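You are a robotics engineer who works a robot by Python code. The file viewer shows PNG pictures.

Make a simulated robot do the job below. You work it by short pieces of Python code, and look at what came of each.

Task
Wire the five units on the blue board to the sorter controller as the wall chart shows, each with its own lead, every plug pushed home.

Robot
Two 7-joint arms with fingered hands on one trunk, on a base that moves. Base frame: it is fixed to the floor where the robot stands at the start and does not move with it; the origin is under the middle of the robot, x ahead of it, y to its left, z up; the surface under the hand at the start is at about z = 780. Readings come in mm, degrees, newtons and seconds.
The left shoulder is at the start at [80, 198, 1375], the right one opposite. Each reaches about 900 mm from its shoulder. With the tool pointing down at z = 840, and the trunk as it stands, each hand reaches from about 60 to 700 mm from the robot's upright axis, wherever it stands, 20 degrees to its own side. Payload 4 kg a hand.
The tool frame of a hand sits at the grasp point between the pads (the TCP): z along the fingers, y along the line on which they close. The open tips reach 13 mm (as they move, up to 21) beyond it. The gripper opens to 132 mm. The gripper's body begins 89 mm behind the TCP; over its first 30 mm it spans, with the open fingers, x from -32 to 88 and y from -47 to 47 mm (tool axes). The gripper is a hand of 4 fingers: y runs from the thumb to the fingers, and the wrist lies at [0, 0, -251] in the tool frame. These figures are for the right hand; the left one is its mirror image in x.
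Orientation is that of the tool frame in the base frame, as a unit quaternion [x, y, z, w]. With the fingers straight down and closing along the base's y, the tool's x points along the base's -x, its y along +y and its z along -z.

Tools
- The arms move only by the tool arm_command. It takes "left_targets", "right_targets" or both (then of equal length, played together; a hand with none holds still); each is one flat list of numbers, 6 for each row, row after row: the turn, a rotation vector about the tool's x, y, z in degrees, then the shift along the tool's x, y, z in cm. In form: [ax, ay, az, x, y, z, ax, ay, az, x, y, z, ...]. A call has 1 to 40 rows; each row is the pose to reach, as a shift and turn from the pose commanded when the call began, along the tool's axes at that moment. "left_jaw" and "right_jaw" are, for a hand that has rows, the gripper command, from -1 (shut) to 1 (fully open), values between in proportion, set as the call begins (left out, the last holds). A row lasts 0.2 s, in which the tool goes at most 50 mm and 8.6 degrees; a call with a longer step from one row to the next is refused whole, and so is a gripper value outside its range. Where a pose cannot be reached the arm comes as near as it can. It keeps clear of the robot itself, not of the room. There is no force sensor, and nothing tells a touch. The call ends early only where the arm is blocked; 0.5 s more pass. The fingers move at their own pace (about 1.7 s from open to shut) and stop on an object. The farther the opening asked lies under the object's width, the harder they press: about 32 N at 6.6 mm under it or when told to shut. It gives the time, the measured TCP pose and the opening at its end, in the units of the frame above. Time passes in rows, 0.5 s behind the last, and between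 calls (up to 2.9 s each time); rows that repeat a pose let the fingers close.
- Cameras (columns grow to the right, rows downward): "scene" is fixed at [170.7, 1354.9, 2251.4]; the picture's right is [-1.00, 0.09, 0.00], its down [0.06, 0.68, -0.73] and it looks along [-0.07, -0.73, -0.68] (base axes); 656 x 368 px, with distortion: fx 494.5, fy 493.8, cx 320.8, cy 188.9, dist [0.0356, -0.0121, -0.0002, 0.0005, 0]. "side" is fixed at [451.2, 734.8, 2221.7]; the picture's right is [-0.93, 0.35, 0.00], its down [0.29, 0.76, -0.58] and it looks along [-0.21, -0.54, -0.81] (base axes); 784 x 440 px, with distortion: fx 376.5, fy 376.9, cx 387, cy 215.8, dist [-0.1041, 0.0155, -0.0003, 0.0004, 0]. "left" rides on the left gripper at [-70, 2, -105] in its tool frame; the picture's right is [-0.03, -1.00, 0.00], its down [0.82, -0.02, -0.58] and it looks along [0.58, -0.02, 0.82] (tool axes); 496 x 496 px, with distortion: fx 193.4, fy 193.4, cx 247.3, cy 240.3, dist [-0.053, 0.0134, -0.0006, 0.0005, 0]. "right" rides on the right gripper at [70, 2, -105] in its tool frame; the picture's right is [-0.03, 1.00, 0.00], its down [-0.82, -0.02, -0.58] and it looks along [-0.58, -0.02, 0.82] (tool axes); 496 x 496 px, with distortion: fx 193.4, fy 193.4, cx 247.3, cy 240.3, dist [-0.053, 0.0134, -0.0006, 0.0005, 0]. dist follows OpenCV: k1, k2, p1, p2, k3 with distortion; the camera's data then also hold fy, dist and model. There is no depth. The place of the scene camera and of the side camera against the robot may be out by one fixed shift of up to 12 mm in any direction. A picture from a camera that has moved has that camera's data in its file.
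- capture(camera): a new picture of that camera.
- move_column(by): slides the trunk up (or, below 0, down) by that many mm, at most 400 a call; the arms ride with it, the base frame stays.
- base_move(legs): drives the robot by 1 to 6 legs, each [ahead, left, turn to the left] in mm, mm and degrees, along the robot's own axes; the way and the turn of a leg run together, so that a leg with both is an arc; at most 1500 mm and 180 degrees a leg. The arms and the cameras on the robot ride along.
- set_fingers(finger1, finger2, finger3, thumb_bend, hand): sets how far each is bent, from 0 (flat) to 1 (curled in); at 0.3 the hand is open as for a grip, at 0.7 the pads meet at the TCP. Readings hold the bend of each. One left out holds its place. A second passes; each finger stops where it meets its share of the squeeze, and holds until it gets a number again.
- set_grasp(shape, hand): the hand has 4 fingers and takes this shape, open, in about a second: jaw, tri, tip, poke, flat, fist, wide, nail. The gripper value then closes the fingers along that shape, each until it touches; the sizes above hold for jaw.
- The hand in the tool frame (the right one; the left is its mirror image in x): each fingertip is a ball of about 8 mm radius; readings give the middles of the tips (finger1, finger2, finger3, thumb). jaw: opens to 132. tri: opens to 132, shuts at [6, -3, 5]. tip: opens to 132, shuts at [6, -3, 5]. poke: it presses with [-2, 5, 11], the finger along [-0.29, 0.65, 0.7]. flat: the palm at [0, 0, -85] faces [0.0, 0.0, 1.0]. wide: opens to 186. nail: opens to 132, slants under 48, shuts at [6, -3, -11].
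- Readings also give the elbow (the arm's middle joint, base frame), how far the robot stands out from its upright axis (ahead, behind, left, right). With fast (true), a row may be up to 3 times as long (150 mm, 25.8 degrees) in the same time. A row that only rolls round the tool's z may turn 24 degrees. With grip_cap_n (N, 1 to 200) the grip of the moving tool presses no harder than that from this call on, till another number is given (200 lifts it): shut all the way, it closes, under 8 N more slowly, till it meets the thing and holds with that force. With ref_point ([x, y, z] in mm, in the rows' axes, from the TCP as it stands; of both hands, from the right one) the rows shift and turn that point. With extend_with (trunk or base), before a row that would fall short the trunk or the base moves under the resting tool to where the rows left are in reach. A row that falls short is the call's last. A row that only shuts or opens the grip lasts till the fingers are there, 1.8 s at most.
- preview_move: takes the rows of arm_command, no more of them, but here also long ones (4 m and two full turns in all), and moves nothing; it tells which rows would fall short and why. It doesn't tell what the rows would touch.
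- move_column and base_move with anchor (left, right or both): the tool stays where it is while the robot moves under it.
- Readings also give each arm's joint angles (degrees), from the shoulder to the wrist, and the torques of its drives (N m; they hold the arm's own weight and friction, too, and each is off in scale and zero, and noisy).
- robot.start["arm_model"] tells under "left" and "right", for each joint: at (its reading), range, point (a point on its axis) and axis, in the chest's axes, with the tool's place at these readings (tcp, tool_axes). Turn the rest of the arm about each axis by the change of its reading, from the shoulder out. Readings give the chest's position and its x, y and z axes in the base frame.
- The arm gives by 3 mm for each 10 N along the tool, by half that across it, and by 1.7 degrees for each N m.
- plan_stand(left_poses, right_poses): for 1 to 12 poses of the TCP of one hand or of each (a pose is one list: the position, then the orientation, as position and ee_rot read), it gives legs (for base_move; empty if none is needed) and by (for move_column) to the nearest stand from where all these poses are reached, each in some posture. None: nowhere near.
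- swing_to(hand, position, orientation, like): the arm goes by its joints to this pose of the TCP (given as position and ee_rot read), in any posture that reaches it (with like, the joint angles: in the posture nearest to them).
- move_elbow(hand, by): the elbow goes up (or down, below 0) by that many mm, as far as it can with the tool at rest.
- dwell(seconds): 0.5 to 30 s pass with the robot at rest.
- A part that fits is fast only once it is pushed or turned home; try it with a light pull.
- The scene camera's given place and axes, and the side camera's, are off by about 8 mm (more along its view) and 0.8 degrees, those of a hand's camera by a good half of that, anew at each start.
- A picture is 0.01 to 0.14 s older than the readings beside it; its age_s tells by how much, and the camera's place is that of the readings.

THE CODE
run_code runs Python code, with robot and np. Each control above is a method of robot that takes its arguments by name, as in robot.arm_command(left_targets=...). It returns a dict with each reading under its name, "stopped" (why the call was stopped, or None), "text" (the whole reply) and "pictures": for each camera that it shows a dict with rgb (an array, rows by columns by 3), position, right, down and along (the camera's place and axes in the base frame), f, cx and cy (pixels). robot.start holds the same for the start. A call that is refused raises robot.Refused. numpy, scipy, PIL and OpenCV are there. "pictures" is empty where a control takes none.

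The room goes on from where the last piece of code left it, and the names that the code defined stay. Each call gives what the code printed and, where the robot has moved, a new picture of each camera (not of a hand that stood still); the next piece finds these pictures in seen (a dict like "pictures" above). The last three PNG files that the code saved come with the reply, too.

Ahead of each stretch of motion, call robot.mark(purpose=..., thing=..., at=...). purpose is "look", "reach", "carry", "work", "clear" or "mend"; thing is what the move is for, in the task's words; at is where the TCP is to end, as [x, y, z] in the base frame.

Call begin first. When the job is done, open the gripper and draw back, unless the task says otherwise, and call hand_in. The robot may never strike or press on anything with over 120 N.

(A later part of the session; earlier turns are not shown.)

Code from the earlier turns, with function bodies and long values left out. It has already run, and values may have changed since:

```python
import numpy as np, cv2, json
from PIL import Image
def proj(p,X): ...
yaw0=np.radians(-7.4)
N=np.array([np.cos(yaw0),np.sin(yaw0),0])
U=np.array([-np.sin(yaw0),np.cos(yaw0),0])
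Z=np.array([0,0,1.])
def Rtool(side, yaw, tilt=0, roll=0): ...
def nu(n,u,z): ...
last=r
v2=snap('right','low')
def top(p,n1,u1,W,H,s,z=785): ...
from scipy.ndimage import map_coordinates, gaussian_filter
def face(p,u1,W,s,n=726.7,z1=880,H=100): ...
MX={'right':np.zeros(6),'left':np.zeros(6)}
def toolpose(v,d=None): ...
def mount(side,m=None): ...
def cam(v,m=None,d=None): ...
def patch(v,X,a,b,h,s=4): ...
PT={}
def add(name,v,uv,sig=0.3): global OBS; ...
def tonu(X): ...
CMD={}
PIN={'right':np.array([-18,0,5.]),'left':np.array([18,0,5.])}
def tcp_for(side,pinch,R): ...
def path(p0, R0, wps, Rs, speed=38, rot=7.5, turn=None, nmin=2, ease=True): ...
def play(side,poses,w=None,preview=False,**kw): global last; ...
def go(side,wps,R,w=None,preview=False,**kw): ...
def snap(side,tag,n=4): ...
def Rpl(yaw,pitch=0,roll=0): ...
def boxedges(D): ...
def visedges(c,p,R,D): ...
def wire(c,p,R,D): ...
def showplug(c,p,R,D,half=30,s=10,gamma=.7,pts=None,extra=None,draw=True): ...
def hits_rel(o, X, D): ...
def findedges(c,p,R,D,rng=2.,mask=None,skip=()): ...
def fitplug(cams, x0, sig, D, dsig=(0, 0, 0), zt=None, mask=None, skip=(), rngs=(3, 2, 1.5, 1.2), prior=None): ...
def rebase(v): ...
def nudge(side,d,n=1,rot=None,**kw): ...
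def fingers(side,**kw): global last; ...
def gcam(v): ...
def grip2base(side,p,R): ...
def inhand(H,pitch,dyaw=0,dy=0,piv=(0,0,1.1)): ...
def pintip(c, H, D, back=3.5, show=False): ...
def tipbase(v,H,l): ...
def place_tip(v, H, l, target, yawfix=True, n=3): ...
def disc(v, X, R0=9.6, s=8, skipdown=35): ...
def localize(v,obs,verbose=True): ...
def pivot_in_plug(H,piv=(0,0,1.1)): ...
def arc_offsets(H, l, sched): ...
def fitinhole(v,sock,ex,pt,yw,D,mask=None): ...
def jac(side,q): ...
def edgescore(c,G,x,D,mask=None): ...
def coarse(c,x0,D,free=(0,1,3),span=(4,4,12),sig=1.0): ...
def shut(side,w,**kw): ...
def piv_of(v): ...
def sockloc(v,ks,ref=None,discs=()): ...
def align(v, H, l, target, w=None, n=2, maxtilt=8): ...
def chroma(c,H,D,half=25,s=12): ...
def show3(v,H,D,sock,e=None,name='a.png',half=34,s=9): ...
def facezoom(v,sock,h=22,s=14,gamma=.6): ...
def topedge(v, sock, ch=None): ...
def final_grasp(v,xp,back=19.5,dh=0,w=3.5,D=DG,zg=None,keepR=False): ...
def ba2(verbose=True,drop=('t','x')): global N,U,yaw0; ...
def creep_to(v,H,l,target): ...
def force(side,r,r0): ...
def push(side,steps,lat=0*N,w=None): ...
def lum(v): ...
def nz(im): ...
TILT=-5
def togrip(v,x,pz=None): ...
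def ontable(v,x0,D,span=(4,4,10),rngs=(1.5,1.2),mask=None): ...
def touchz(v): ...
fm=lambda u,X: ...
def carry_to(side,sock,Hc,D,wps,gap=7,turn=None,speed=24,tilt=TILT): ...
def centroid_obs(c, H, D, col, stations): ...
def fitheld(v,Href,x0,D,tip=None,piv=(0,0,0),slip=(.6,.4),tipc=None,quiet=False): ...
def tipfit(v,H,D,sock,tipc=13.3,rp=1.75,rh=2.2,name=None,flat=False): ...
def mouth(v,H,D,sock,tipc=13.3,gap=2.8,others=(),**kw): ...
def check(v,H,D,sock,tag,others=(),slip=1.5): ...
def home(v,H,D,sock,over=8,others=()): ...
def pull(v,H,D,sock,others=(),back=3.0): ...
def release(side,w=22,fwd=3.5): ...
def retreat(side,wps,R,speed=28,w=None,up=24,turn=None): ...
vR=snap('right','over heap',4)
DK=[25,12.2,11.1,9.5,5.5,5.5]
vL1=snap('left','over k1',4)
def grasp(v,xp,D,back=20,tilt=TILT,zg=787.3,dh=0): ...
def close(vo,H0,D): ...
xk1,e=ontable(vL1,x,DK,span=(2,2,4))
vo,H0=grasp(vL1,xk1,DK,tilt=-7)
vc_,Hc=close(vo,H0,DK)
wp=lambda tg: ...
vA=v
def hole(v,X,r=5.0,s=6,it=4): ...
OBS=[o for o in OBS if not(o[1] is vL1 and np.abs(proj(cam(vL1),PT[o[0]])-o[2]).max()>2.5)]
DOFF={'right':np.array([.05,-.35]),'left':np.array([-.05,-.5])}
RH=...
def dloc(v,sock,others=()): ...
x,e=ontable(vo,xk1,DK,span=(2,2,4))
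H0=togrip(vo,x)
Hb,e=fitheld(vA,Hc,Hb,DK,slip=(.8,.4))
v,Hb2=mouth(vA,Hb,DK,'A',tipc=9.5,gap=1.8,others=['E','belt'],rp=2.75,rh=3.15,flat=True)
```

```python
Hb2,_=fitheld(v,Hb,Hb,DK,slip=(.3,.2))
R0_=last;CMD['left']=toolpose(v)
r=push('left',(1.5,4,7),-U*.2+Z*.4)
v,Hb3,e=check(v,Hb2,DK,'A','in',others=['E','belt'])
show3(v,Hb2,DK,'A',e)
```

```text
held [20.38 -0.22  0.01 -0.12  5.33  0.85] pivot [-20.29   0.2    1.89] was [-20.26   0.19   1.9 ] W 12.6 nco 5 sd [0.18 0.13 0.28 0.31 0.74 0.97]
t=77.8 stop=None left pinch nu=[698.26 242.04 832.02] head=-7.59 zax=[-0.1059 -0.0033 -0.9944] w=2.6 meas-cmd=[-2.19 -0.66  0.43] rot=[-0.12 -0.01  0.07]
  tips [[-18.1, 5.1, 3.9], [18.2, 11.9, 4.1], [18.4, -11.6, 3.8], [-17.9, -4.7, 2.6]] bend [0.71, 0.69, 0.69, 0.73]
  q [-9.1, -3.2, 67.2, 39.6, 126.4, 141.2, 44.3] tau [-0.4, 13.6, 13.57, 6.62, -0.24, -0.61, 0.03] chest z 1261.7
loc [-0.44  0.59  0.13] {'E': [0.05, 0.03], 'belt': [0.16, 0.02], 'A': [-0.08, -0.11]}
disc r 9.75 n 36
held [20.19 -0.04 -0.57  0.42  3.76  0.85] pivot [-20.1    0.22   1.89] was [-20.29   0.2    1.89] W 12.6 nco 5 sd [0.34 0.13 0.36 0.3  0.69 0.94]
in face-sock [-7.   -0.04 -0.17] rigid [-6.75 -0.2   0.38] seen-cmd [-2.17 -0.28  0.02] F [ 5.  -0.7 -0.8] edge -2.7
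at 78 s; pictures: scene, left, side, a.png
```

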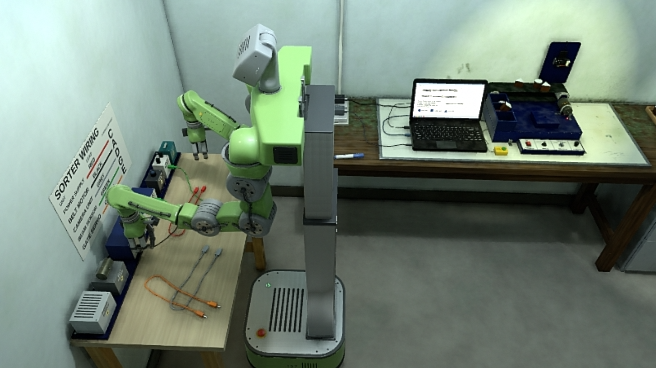

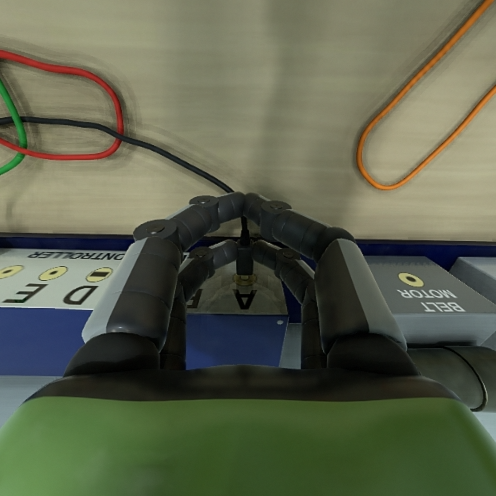

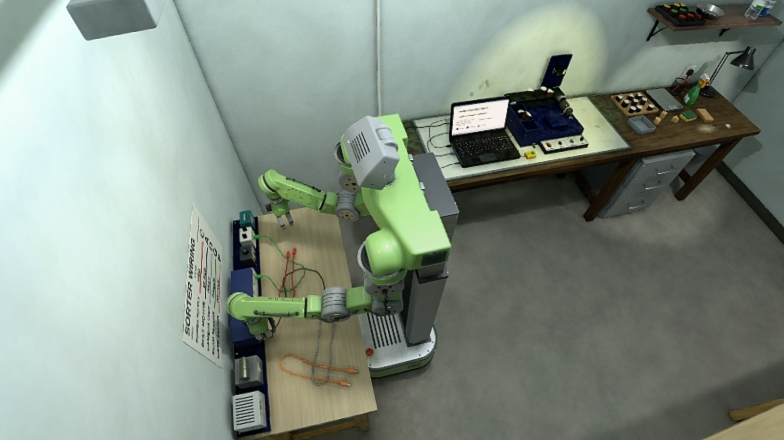

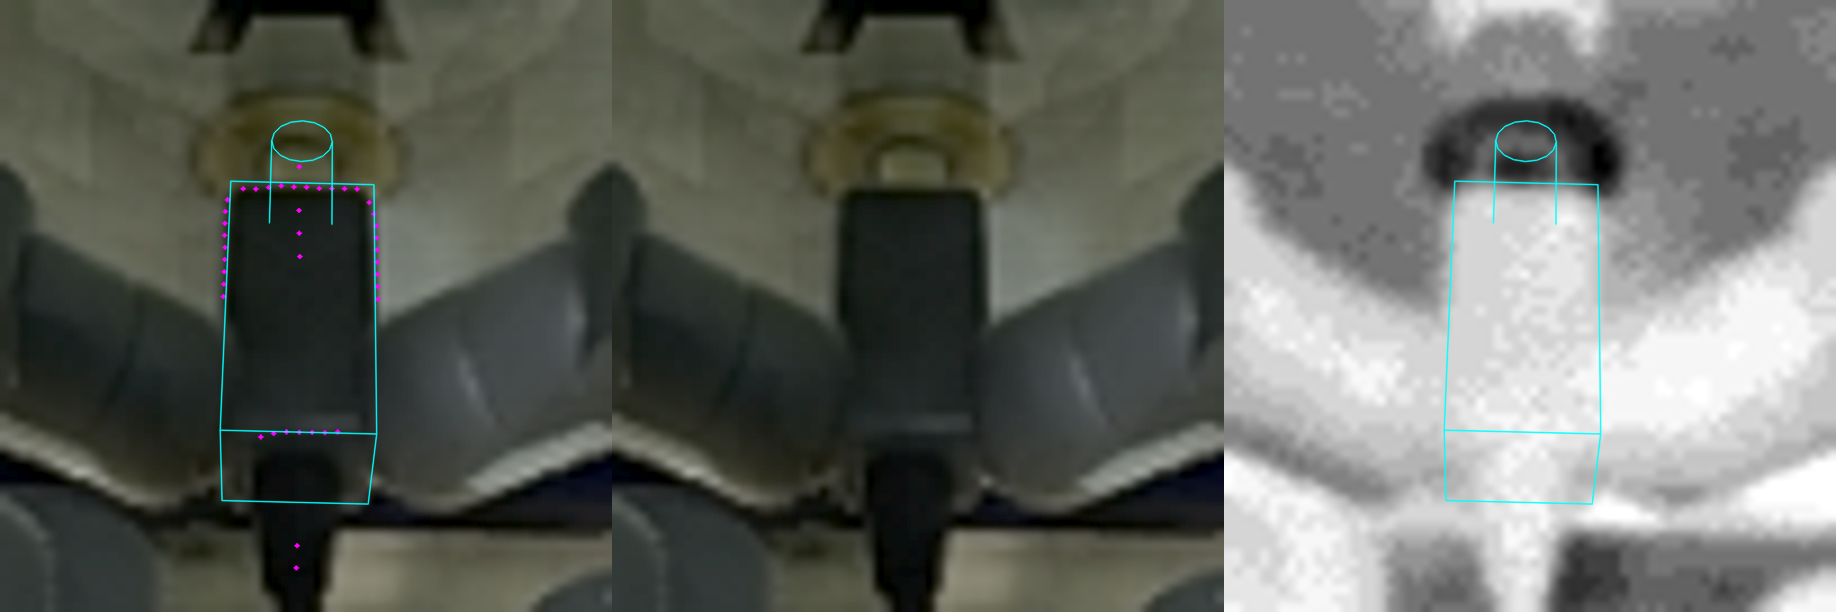

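```python
OT=['E','belt']
vh_,Hb4=home(v,Hb3,DK,'A',others=OT)
show3(vh_,Hb3,DK,'A')
if (tipbase(vh_,Hb4,0)-PT['A'])@N>-1.0:
    vp_,Hb5=pull(vh_,Hb4,DK,'A',others=OT,back=3.3)
    Image.fromarray(np.hstack([facezoom(w_,'A') for w_ in (vh_,vp_)])).save('b.png')
```

```text
t=79.0 stop=None left pinch nu=[706.23 241.88 831.55] head=-7.36 zax=[-0.1099 -0.0038 -0.9939] w=2.6 meas-cmd=[-7.03 -0.89  0.03] rot=[-0.12  0.22  0.3 ]
  tips [[-18.1, 5.1, 3.9], [18.2, 11.9, 4.1], [18.4, -11.6, 3.8], [-17.9, -4.7, 2.6]] bend [0.71, 0.69, 0.69, 0.73]
  q [-9.0, 0.2, 64.5, 38.1, 127.1, 140.3, 45.0] tau [-0.16, 18.07, 15.83, 8.84, -0.3, -2.64, -0.02] chest z 1261.2
loc [-0.16  0.22 -0.49] {'E': [0.08, -0.15], 'belt': [0.02, 0.13], 'A': [-0.05, -0.05]}
disc r 9.72 n 34
held [19.59  0.19  0.06  0.51  5.77  0.44] pivot [-19.5    0.     1.91] was [-20.1    0.22   1.89] W 12.3 nco 5 sd [0.33 0.13 0.36 0.3  0.78 0.94]
home face-sock [-0.07 -0.05 -0.15] rigid [ 0.45 -0.27 -0.84] seen-cmd [-7.52 -0.65 -0.51] F [19.5 -2.7 -4.4] edge 5.4
t=79.8 stop=None left pinch nu=[704.03 242.83 831.49] head=-7.58 zax=[-0.102  -0.0011 -0.9948] w=2.5 meas-cmd=[ 1.53  0.12 -0.17] rot=[ 0.01 -0.24  0.07]
  tips [[-18.1, 5.1, 3.9], [18.2, 11.9, 4.1], [18.4, -11.6, 3.8], [-17.9, -4.7, 2.6]] bend [0.71, 0.69, 0.69, 0.73]
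  q [-9.1, -2.5, 66.4, 39.7, 126.5, 140.8, 44.5] tau [-1.38, 9.61, 12.12, 5.46, 0.26, 1.04, -0.02] chest z 1261.8
loc [ 0.29 -0.66  0.41] {'E': [0.03, -0.07], 'belt': [0.07, 0.09], 'A': [-0.21, 0.06]}
disc r 9.78 n 32
held [20.44  0.18  0.29  0.51  6.06  0.23] pivot [-20.35   0.01   1.87] was [-19.5    0.     1.91] W 12.2 nco 3 sd [0.34 0.16 0.36 0.97 0.76 0.94]
pull face-sock [-0.48  0.1   0.56] rigid [-1.34  0.1   0.42] seen-cmd [ 1.97 -0.37 -0.21] F [-5.4 -0.9  1.6] edge 5.5
at 80 s; pictures: scene, left, side, a.png, b.png
```

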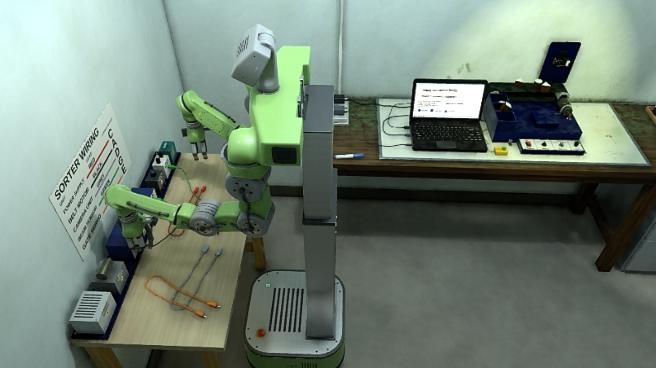

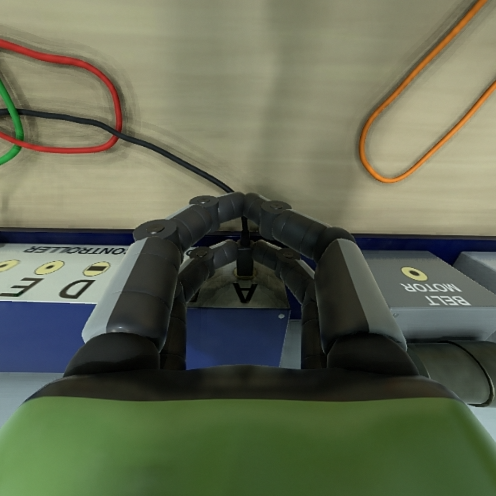

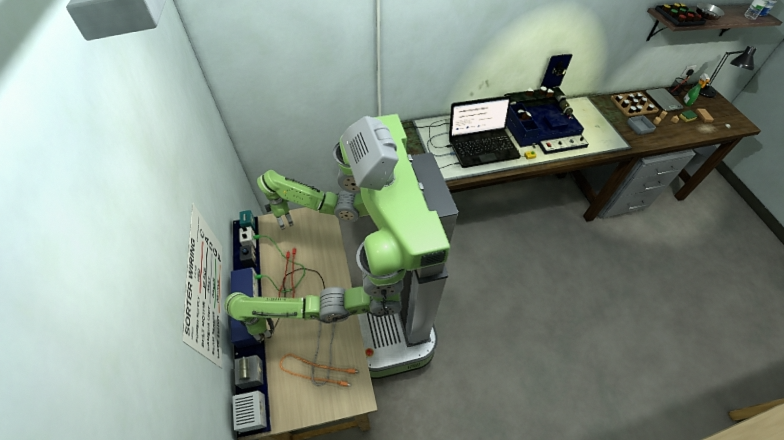

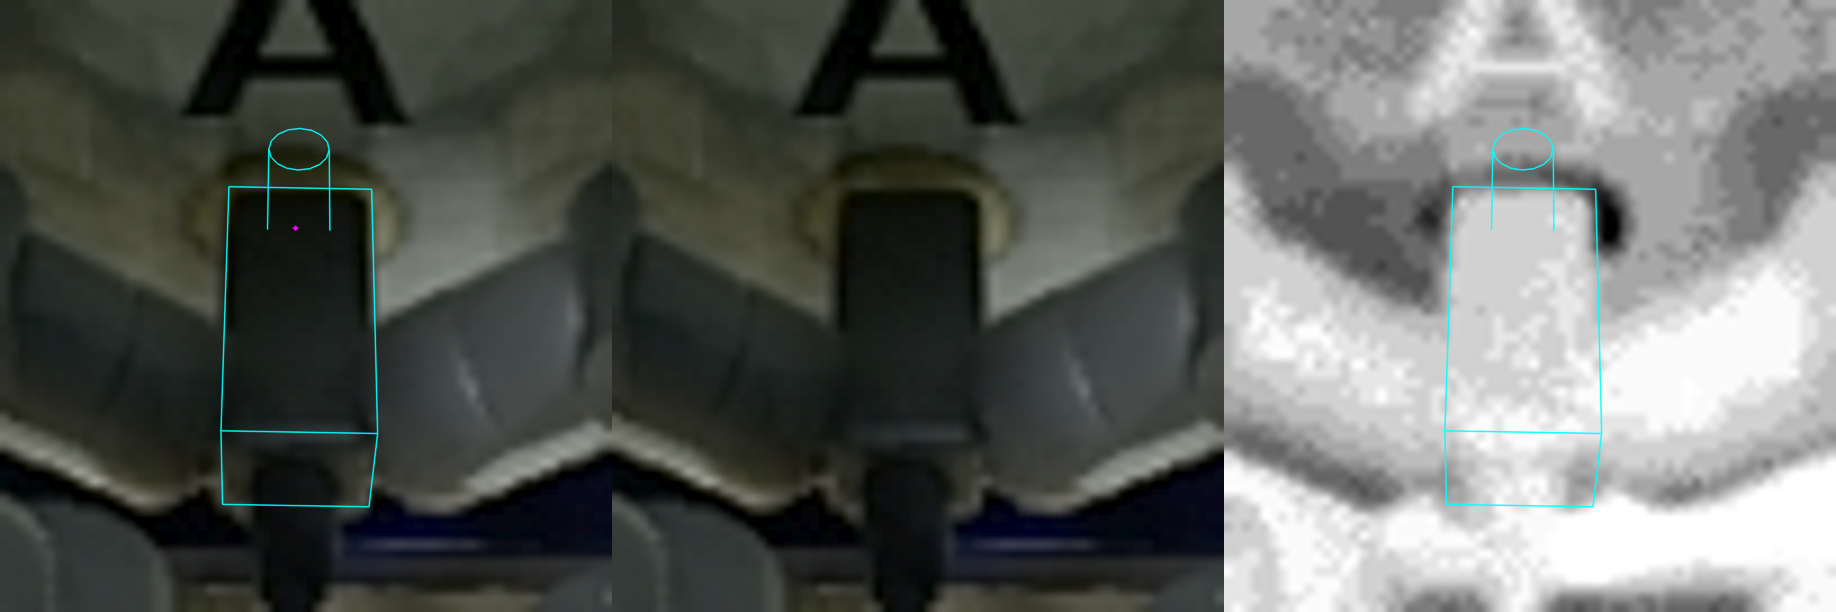

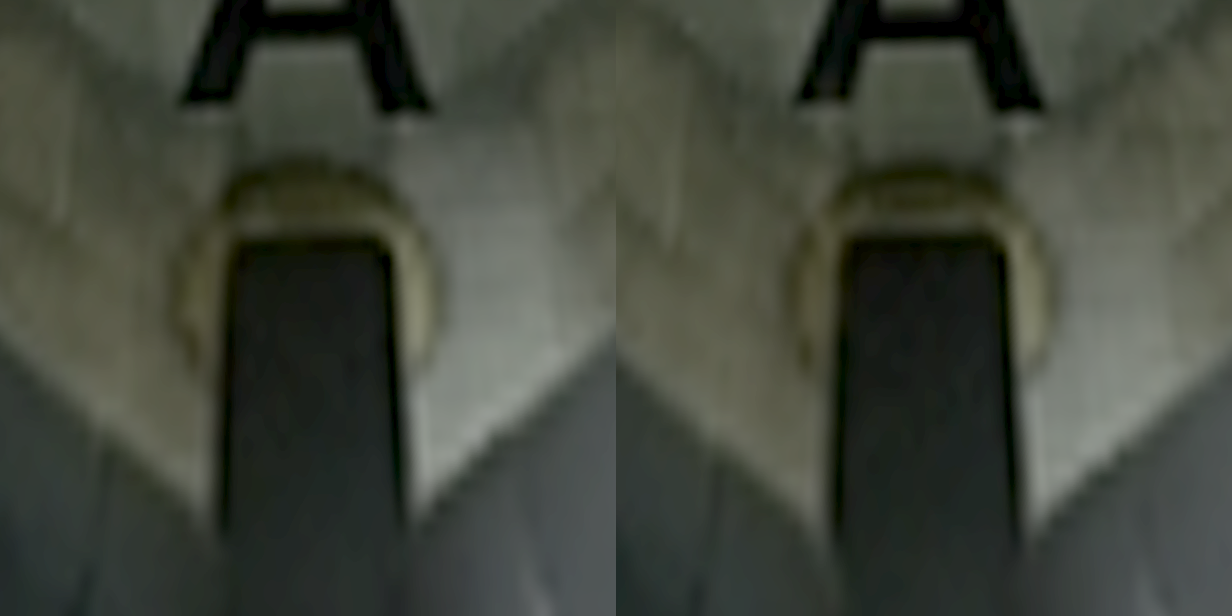

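```python
vR2=snap('right','parked',4)
sd2=robot.capture(camera='side')['pictures']['side']
Image.fromarray(top(cam(vR2),740,200,520,380,2.4,z=787)).save('a.png')
def sidetop(name='b.png',k='side'):
    p_=robot.capture(camera=k)['pictures'][k];p_=dict(p_)
    p_['rgb']=np.mean([robot.capture(camera=k)['pictures'][k]['rgb'].astype(float) for _ in range(3)],0).astype(np.uint8)
    im=top(p_,760,600,950,420,1.8,z=787).copy()
    for u_ in range(-300,601,100): cv2.putText(im,str(u_),(int((600-u_)*1.8),750),0,.5,(0,0,255),1)
    for n_ in range(400,760,100): cv2.putText(im,str(n_),(2,int((760-n_)*1.8)),0,.5,(0,0,255),1)
    Image.fromarray(im).save(name)
sidetop()
```

```text
at 80 s; pictures: a.png, b.png
```

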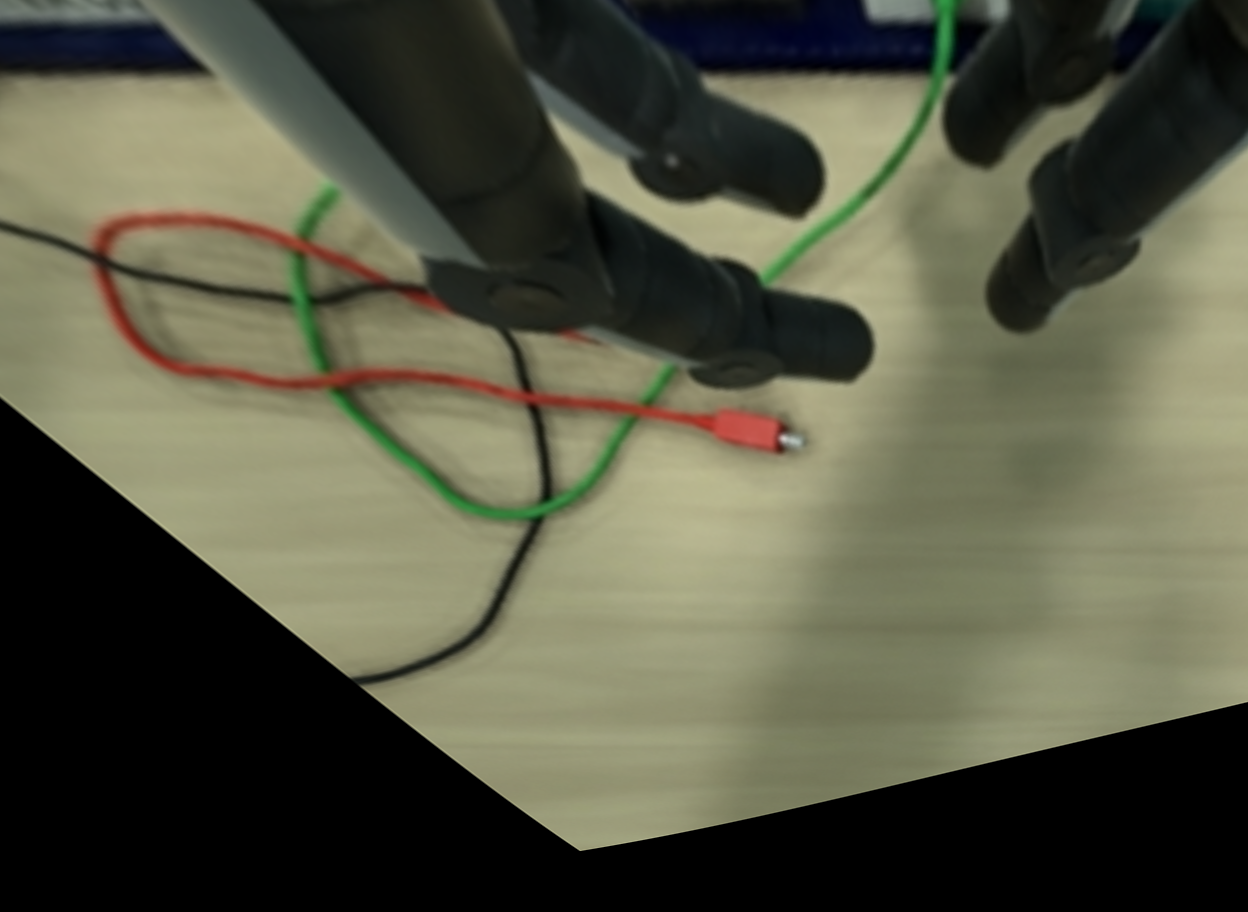

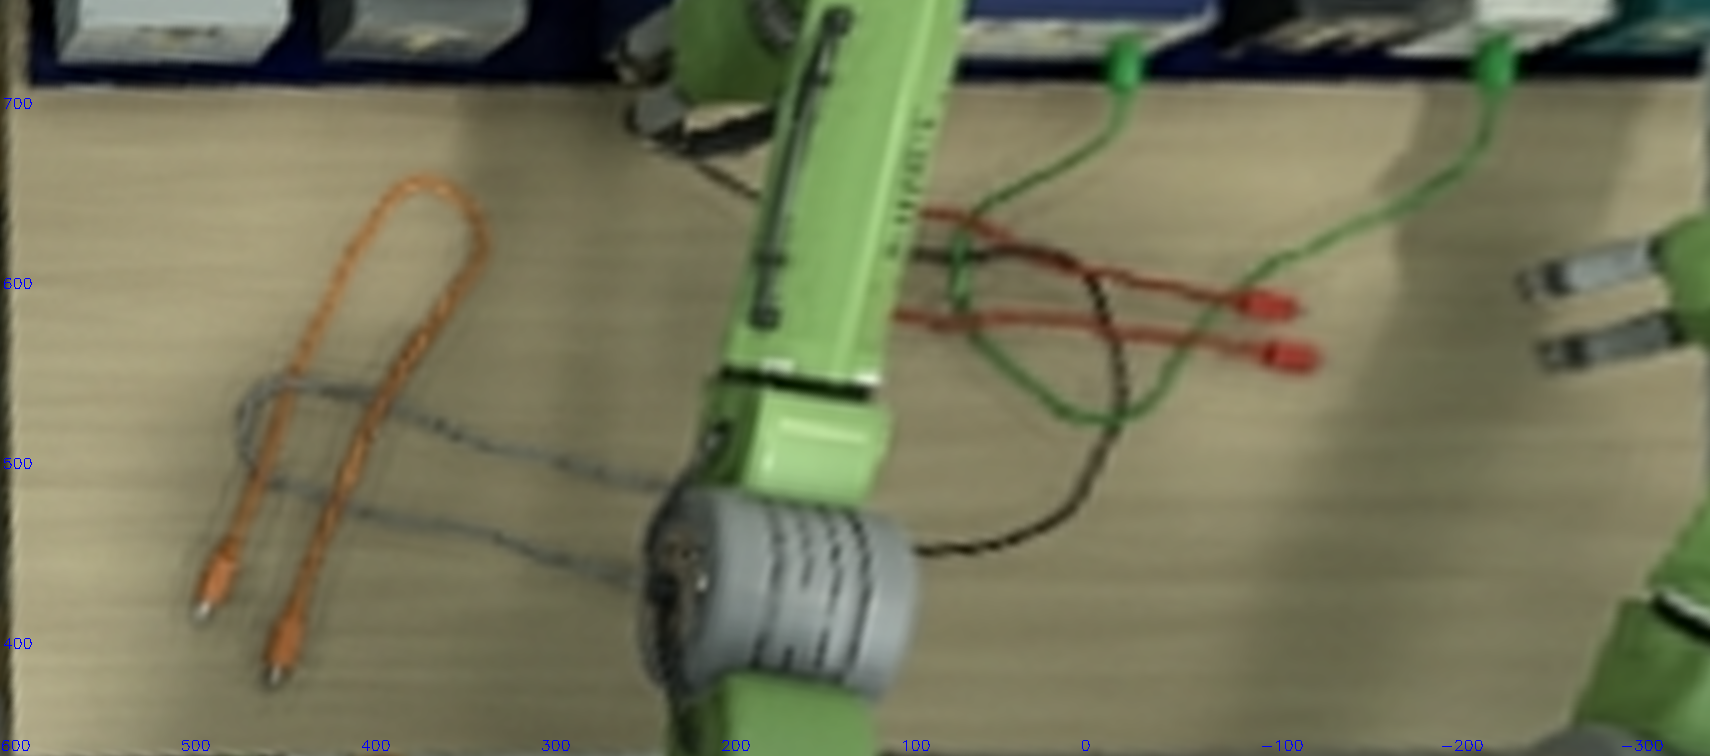

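```python
robot.mark(purpose='clear',thing='black lead plug in socket A',at=(CMD['left'][0]+Z*25).tolist())
r=release('left',22,3.3)
R=Rtool('left',np.degrees(yaw0)-104,-4);tg=nu(642,88,822)
rowsL=retreat('left',[nu(665,215,865),nu(642,130,850),tg],R)
print(play('left',rowsL,preview=True)['text'].split('\n')[0])
robot.mark(purpose='reach',thing='red lead cord, to free it from the black',at=tcp_for('left',tg-Z*33,R).tolist())
r=play('left',rowsL)
vL2=snap('left','over red cord',4)
def toppic(v,n1,u1,W,H,s,name,z=785):
    im=top(cam(v),n1,u1,W,H,s,z=z).copy();st=20 if W<260 else 50
    for u_ in range(int(np.ceil((u1-W)/st))*st,int(u1),st): x_=int((u1-u_)*s);cv2.line(im,(x_,0),(x_,8),(255,0,0),1);cv2.putText(im,str(u_),(x_-12,22),0,.45,(255,0,0),1)
    for n_ in range(int(np.ceil((n1-H)/st))*st,int(n1),st): y_=int((n1-n_)*s);cv2.line(im,(0,y_),(8,y_),(255,0,0),1);cv2.putText(im,str(n_),(10,y_+5),0,.45,(255,0,0),1)
    Image.fromarray(im).save(name)
toppic(vL2,730,220,400,300,3.5,'a.png')
sidetop()
```

```text
t=80.3 stop=None left pinch nu=[704.2  242.86 831.62] head=-7.59 zax=[-0.1061 -0.0013 -0.9944] w=2.5 meas-cmd=[-1.57  0.14  0.03] rot=[-0.   -0.    0.06]
  tips [[-18.1, 5.1, 3.9], [18.2, 11.9, 4.1], [18.4, -11.6, 3.8], [-17.9, -4.7, 2.6]] bend [0.71, 0.69, 0.69, 0.73]
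  q [-9.1, -1.8, 66.0, 39.4, 126.6, 140.8, 44.5] tau [-0.81, 12.17, 12.78, 5.86, 0.11, 0.36, 0.04] chest z 1261.0
t=81.4 stop=None left pinch nu=[705.55 243.47 830.96] head=-7.47 zax=[-0.1038 -0.0033 -0.9946] w=23.4 meas-cmd=[-0.23  0.73 -0.67] rot=[-0.1  -0.13  0.19]
  tips [[-18.0, 18.7, 5.4], [17.9, 19.9, 5.3], [18.0, -19.9, 4.9], [-17.5, -18.5, 5.4]] bend [0.64, 0.63, 0.63, 0.63]
  q [-9.0, -1.8, 65.9, 39.4, 126.6, 140.7, 44.5] tau [-0.51, 11.16, 12.53, 5.95, -0.1, 0.18, 0.03] chest z 1261.0
every row is in reach
t=86.1 stop=None left pinch nu=[641.21  87.03 821.63] head=-111.70 zax=[ 0.0154  0.0756 -0.997 ] w=23.0 meas-cmd=[-0.8  -1.02 -0.24] rot=[0.45 0.08 0.06]
  tips [[-18.0, 18.7, 5.4], [17.5, 18.7, 5.8], [18.2, -19.3, 4.5], [-17.5, -18.5, 5.4]] bend [0.63, 0.63, 0.63, 0.63]
  q [-30.6, -8.9, 78.7, 28.6, 132.7, 123.9, -27.7] tau [-0.12, 10.44, 13.06, 6.35, -0.22, 0.08, 0.06] chest z 1261.6
at 86 s; pictures: scene, left, side, a.png, b.png
```

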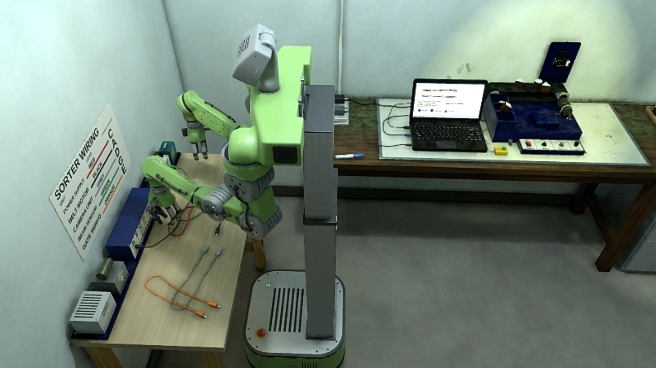

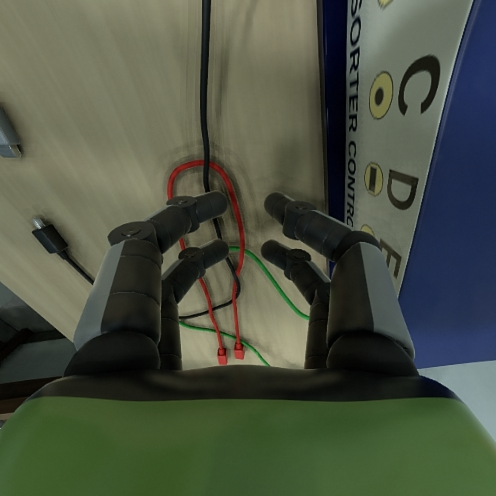

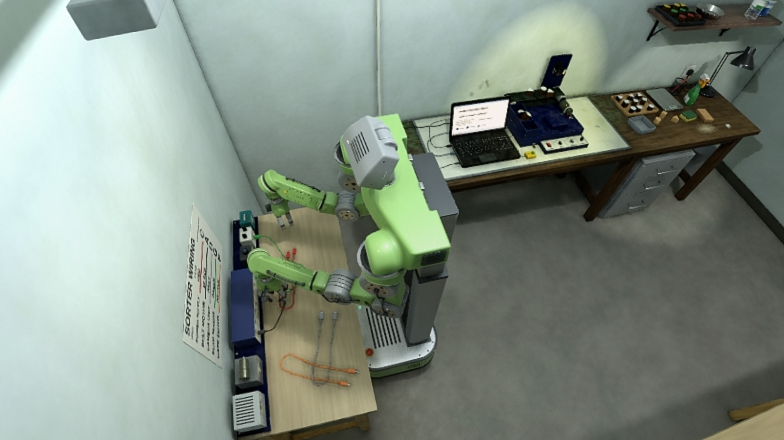

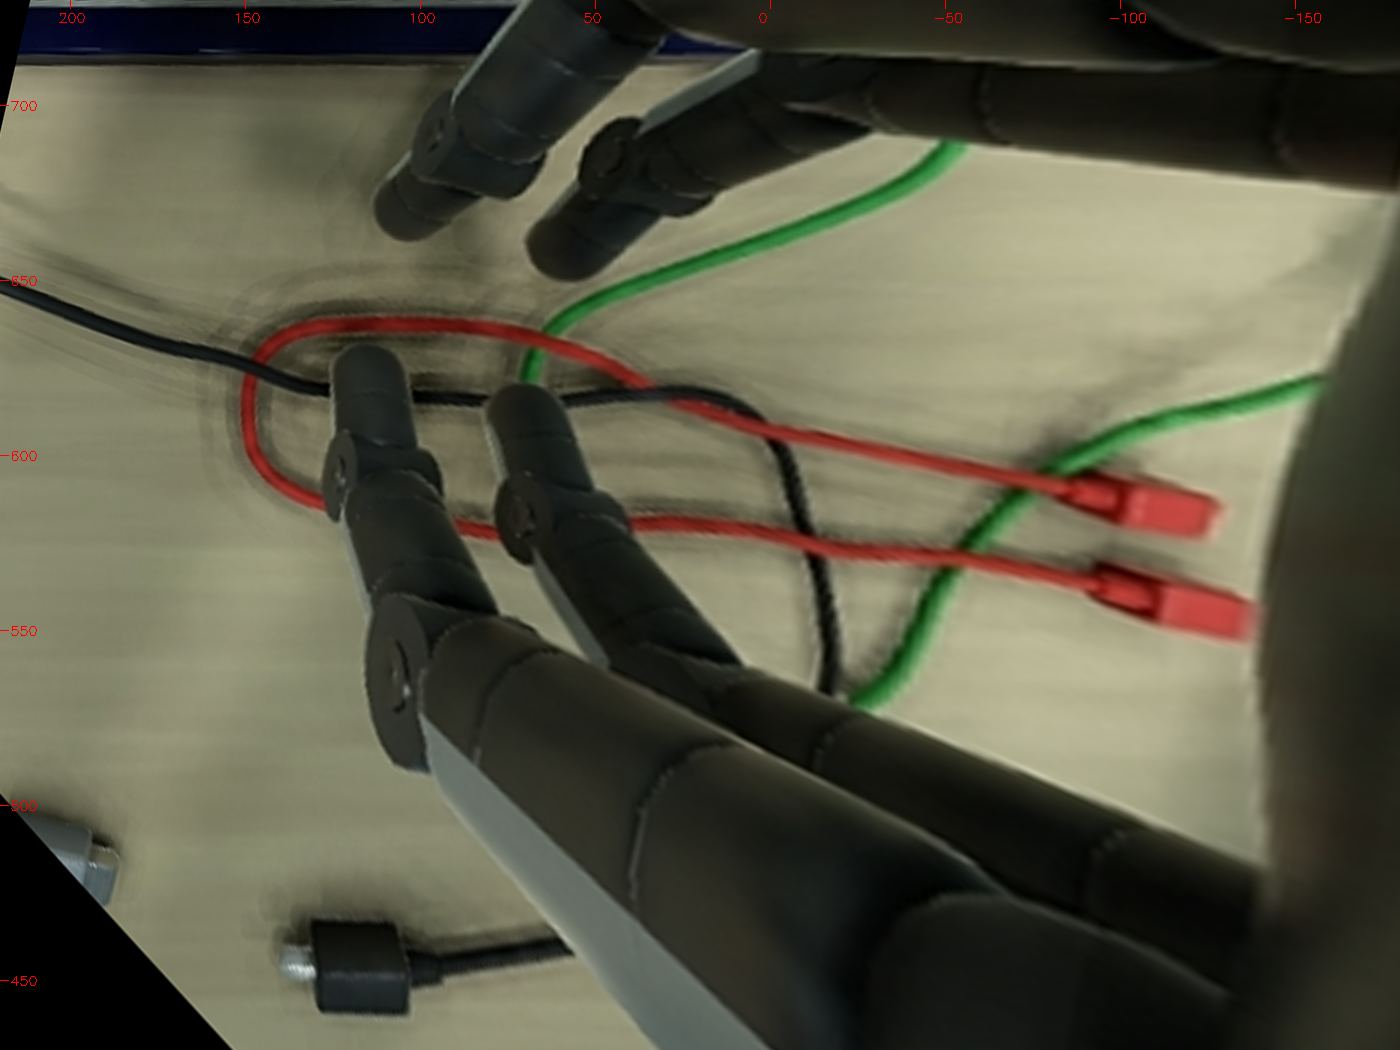

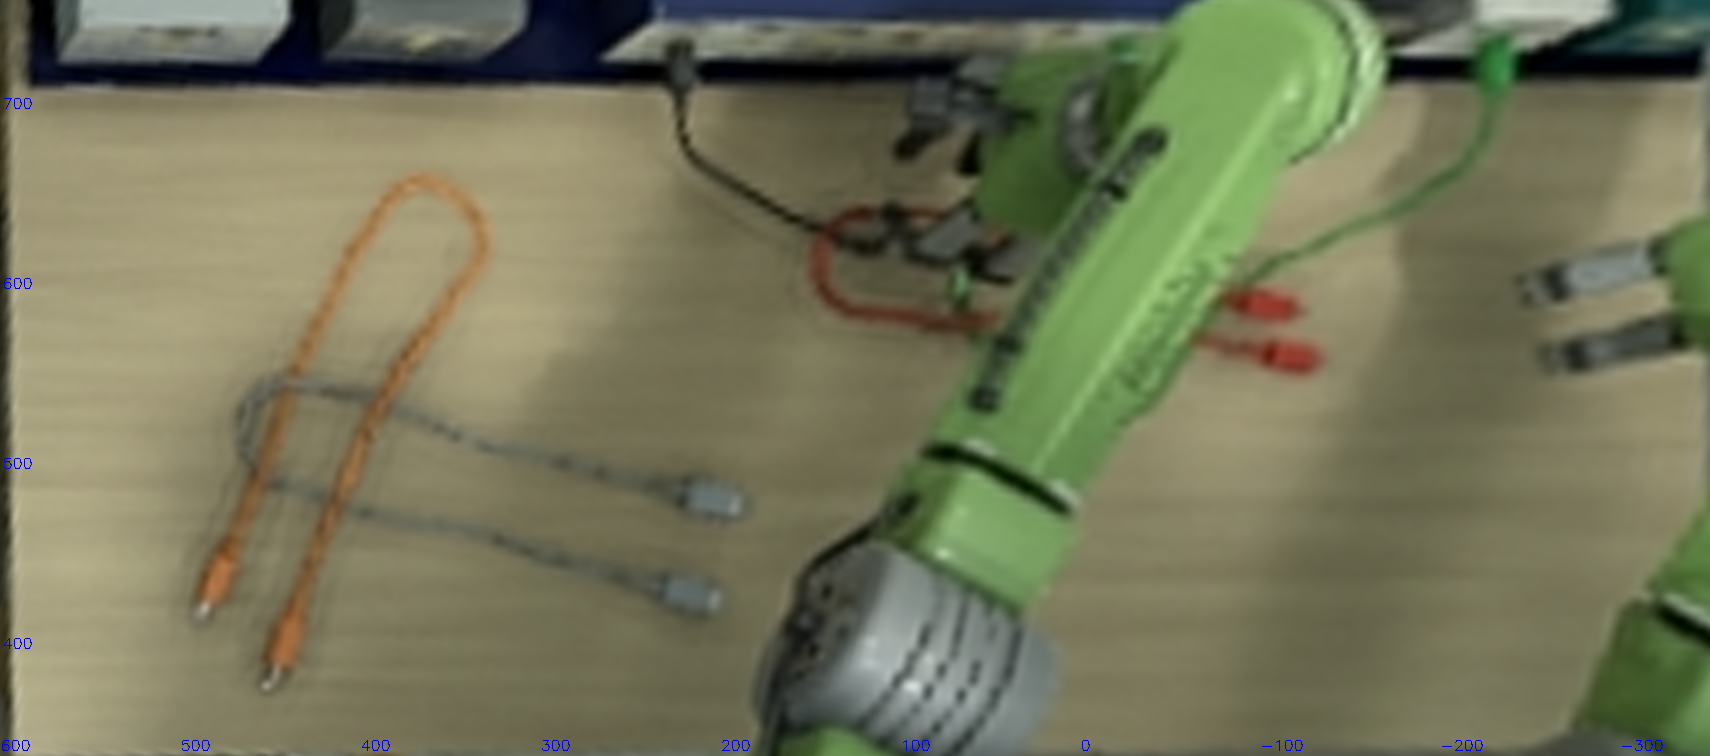

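```python
import inspect, time
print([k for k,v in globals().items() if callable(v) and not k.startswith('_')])
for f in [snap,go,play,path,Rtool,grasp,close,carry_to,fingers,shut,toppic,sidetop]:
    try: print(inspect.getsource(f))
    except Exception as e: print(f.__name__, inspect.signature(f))
sidetop()
```

```text
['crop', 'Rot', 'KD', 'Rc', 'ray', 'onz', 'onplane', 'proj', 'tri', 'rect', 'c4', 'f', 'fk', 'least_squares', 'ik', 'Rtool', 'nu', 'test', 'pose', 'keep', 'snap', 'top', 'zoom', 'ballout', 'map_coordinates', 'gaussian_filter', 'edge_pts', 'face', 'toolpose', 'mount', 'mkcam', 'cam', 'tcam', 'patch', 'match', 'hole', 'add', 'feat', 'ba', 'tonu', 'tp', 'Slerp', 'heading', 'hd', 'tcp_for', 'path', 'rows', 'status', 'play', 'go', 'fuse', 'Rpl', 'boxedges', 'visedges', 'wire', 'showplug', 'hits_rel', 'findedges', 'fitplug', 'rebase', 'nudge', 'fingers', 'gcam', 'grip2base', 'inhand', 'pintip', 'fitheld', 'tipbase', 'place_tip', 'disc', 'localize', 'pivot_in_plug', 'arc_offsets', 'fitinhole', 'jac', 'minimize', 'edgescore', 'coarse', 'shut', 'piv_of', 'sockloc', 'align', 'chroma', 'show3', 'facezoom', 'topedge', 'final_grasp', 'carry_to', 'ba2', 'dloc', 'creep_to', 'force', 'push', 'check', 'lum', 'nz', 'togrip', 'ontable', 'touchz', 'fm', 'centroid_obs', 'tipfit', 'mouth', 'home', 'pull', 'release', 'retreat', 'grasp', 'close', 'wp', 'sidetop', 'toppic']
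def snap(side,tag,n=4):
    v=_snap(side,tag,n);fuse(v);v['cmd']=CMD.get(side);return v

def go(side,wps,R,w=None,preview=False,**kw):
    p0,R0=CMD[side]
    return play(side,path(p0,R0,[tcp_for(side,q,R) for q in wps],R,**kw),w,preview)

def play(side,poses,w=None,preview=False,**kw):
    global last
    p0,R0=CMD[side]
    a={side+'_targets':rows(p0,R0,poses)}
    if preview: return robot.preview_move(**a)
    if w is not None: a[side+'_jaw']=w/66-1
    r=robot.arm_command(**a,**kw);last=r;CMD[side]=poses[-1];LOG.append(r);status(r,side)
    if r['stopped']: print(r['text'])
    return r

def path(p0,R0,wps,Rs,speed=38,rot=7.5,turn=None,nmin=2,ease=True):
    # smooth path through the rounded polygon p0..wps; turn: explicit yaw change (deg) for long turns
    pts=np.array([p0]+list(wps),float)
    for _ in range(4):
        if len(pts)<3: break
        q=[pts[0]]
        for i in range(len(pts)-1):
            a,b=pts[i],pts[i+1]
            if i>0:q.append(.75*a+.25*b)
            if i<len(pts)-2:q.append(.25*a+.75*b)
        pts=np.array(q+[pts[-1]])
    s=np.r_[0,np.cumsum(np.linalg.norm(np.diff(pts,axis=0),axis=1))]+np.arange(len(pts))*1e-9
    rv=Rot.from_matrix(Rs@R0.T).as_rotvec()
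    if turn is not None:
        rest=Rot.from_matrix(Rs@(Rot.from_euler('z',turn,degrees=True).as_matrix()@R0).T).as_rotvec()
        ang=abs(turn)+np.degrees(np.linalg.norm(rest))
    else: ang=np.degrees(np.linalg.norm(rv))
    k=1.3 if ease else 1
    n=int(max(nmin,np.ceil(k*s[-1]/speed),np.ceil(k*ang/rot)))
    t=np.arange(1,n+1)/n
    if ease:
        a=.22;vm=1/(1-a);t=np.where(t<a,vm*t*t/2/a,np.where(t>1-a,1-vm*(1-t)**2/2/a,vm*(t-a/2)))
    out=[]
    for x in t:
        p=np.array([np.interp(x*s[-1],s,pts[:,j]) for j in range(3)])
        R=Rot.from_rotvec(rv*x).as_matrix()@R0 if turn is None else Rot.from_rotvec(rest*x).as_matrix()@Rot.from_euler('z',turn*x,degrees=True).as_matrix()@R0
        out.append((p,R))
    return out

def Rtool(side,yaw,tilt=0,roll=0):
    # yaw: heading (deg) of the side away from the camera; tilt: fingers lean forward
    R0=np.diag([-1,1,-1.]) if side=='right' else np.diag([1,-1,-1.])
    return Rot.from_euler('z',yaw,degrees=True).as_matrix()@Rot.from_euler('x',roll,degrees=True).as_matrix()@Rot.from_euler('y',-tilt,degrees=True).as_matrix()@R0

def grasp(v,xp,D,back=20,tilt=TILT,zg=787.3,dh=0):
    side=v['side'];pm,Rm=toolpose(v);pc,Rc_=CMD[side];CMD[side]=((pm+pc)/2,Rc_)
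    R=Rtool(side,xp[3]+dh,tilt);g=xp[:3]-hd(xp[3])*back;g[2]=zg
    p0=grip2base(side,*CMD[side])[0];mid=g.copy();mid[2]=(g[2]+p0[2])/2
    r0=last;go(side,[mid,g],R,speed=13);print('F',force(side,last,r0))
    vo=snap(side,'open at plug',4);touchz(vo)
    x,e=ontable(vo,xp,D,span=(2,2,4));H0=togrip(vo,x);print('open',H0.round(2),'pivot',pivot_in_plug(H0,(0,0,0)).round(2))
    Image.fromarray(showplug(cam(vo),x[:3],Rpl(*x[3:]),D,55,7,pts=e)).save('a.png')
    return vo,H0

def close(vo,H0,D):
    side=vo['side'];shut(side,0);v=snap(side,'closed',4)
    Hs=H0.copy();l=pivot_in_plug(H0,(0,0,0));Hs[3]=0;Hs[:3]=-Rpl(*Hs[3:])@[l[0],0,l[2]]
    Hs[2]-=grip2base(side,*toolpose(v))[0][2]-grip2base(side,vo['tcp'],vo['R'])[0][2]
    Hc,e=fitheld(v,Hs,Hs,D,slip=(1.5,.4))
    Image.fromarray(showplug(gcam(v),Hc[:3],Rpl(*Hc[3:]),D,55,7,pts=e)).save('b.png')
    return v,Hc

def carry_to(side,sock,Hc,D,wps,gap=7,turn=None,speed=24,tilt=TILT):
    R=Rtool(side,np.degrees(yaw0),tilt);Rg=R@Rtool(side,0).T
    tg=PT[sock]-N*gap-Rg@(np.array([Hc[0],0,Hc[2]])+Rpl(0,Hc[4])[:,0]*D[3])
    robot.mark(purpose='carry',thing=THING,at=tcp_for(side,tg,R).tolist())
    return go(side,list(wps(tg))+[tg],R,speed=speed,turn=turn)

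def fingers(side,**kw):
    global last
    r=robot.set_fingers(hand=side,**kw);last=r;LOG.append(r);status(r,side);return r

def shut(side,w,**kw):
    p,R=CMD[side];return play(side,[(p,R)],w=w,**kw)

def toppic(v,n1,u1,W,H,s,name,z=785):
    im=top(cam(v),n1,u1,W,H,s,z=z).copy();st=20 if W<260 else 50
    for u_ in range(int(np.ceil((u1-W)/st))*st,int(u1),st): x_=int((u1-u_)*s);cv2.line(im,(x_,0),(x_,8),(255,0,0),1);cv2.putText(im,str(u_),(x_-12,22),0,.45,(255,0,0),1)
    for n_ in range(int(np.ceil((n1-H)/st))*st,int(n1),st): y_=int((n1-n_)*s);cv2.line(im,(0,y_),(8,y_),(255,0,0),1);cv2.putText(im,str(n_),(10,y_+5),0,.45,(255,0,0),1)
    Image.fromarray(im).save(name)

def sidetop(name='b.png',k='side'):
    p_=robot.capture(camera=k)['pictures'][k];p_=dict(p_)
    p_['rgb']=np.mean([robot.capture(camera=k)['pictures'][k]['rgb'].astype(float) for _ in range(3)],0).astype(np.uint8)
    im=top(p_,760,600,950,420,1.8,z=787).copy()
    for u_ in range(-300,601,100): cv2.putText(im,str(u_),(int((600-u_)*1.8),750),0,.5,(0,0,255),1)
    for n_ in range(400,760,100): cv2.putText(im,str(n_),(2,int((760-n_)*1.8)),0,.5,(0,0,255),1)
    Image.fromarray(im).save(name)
at 86 s; pictures: b.png
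```

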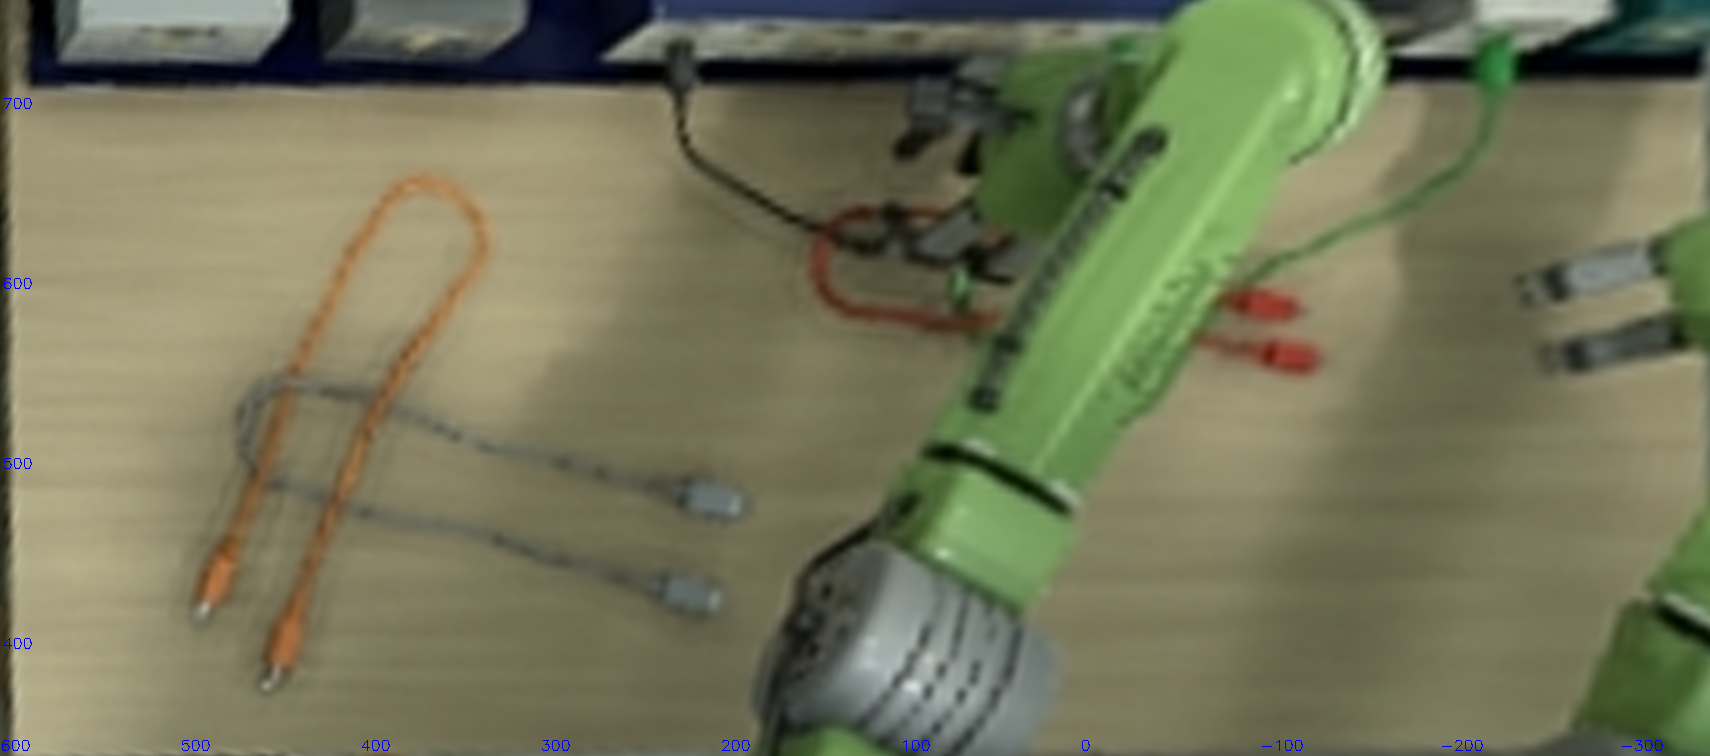

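```python
vL2=snap('left','over red',4);vR=snap('right','heap',4)
Image.fromarray(cv2.resize(cam(vL2)['rgb'],None,fx=2,fy=2,interpolation=cv2.INTER_CUBIC)).save('a.png')
toppic(vL2,720,260,420,300,3.5,'b.png')
Image.fromarray(cv2.resize(cam(vR)['rgb'],None,fx=2,fy=2,interpolation=cv2.INTER_CUBIC)).save('c.png')
print(last['text'])
print(PIN, TILT)
```

```text
clock: 86.1
left_position: [653.6, 16.1, 828.0]
left_ee_rot: [-0.561, 0.827, 0.023, 0.031]
left_gripper_width: 23.0
left_shape: jaw
left_bend: [0.63, 0.63, 0.63, 0.63]
left_fingertips: [[-18.0, 18.7, 5.4], [17.5, 18.7, 5.8], [18.2, -19.3, 4.5], [-17.5, -18.5, 5.4]]
left_joint angles: [-30.6, -8.9, 78.7, 28.6, 132.7, 123.9, -27.7]
left_joint torques: [-0.12, 10.44, 13.06, 6.35, -0.22, 0.08, 0.06]
left_elbow: [403.5, 187.5, 1070.8]
right_position: [537.2, -270.5, 909.5]
right_ee_rot: [-0.063, 0.998, 0.001, 0.0]
right_gripper_width: 24.1
right_shape: jaw
right_bend: [0.63, 0.62, 0.62, 0.62]
right_fingertips: [[17.5, 19.9, 5.2], [-17.7, 19.7, 4.7], [-18.0, -20.6, 5.4], [18.1, -19.6, 5.3]]
right_joint angles: [20.4, -41.6, 93.6, 63.9, 112.7, 156.5, -12.2]
right_joint torques: [-1.03, 6.02, 12.2, 6.64, -0.15, -0.13, 0.07]
right_elbow: [278.7, -137.7, 1059.9]
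left joints allow a turn about the tool's z of: [150.0, -230.0]
trunk travel left (down, up): [-668.0, 172.0]
robot x, y, heading: [187.0, 90.1, -7.2]
stands out: [539.0, 275.0, 290.0, 380.0]
chest position: [187.2, 89.4, 1261.6]
chest axes: [[0.992, -0.1264, -0.0016], [0.1264, 0.992, 0.0008], [0.0015, -0.001, 1.0]]
{'right': array([-18.,   0.,   5.]), 'left': array([18.,  0.,  5.])} -5
at 86 s; pictures: a.png, b.png, c.png
```

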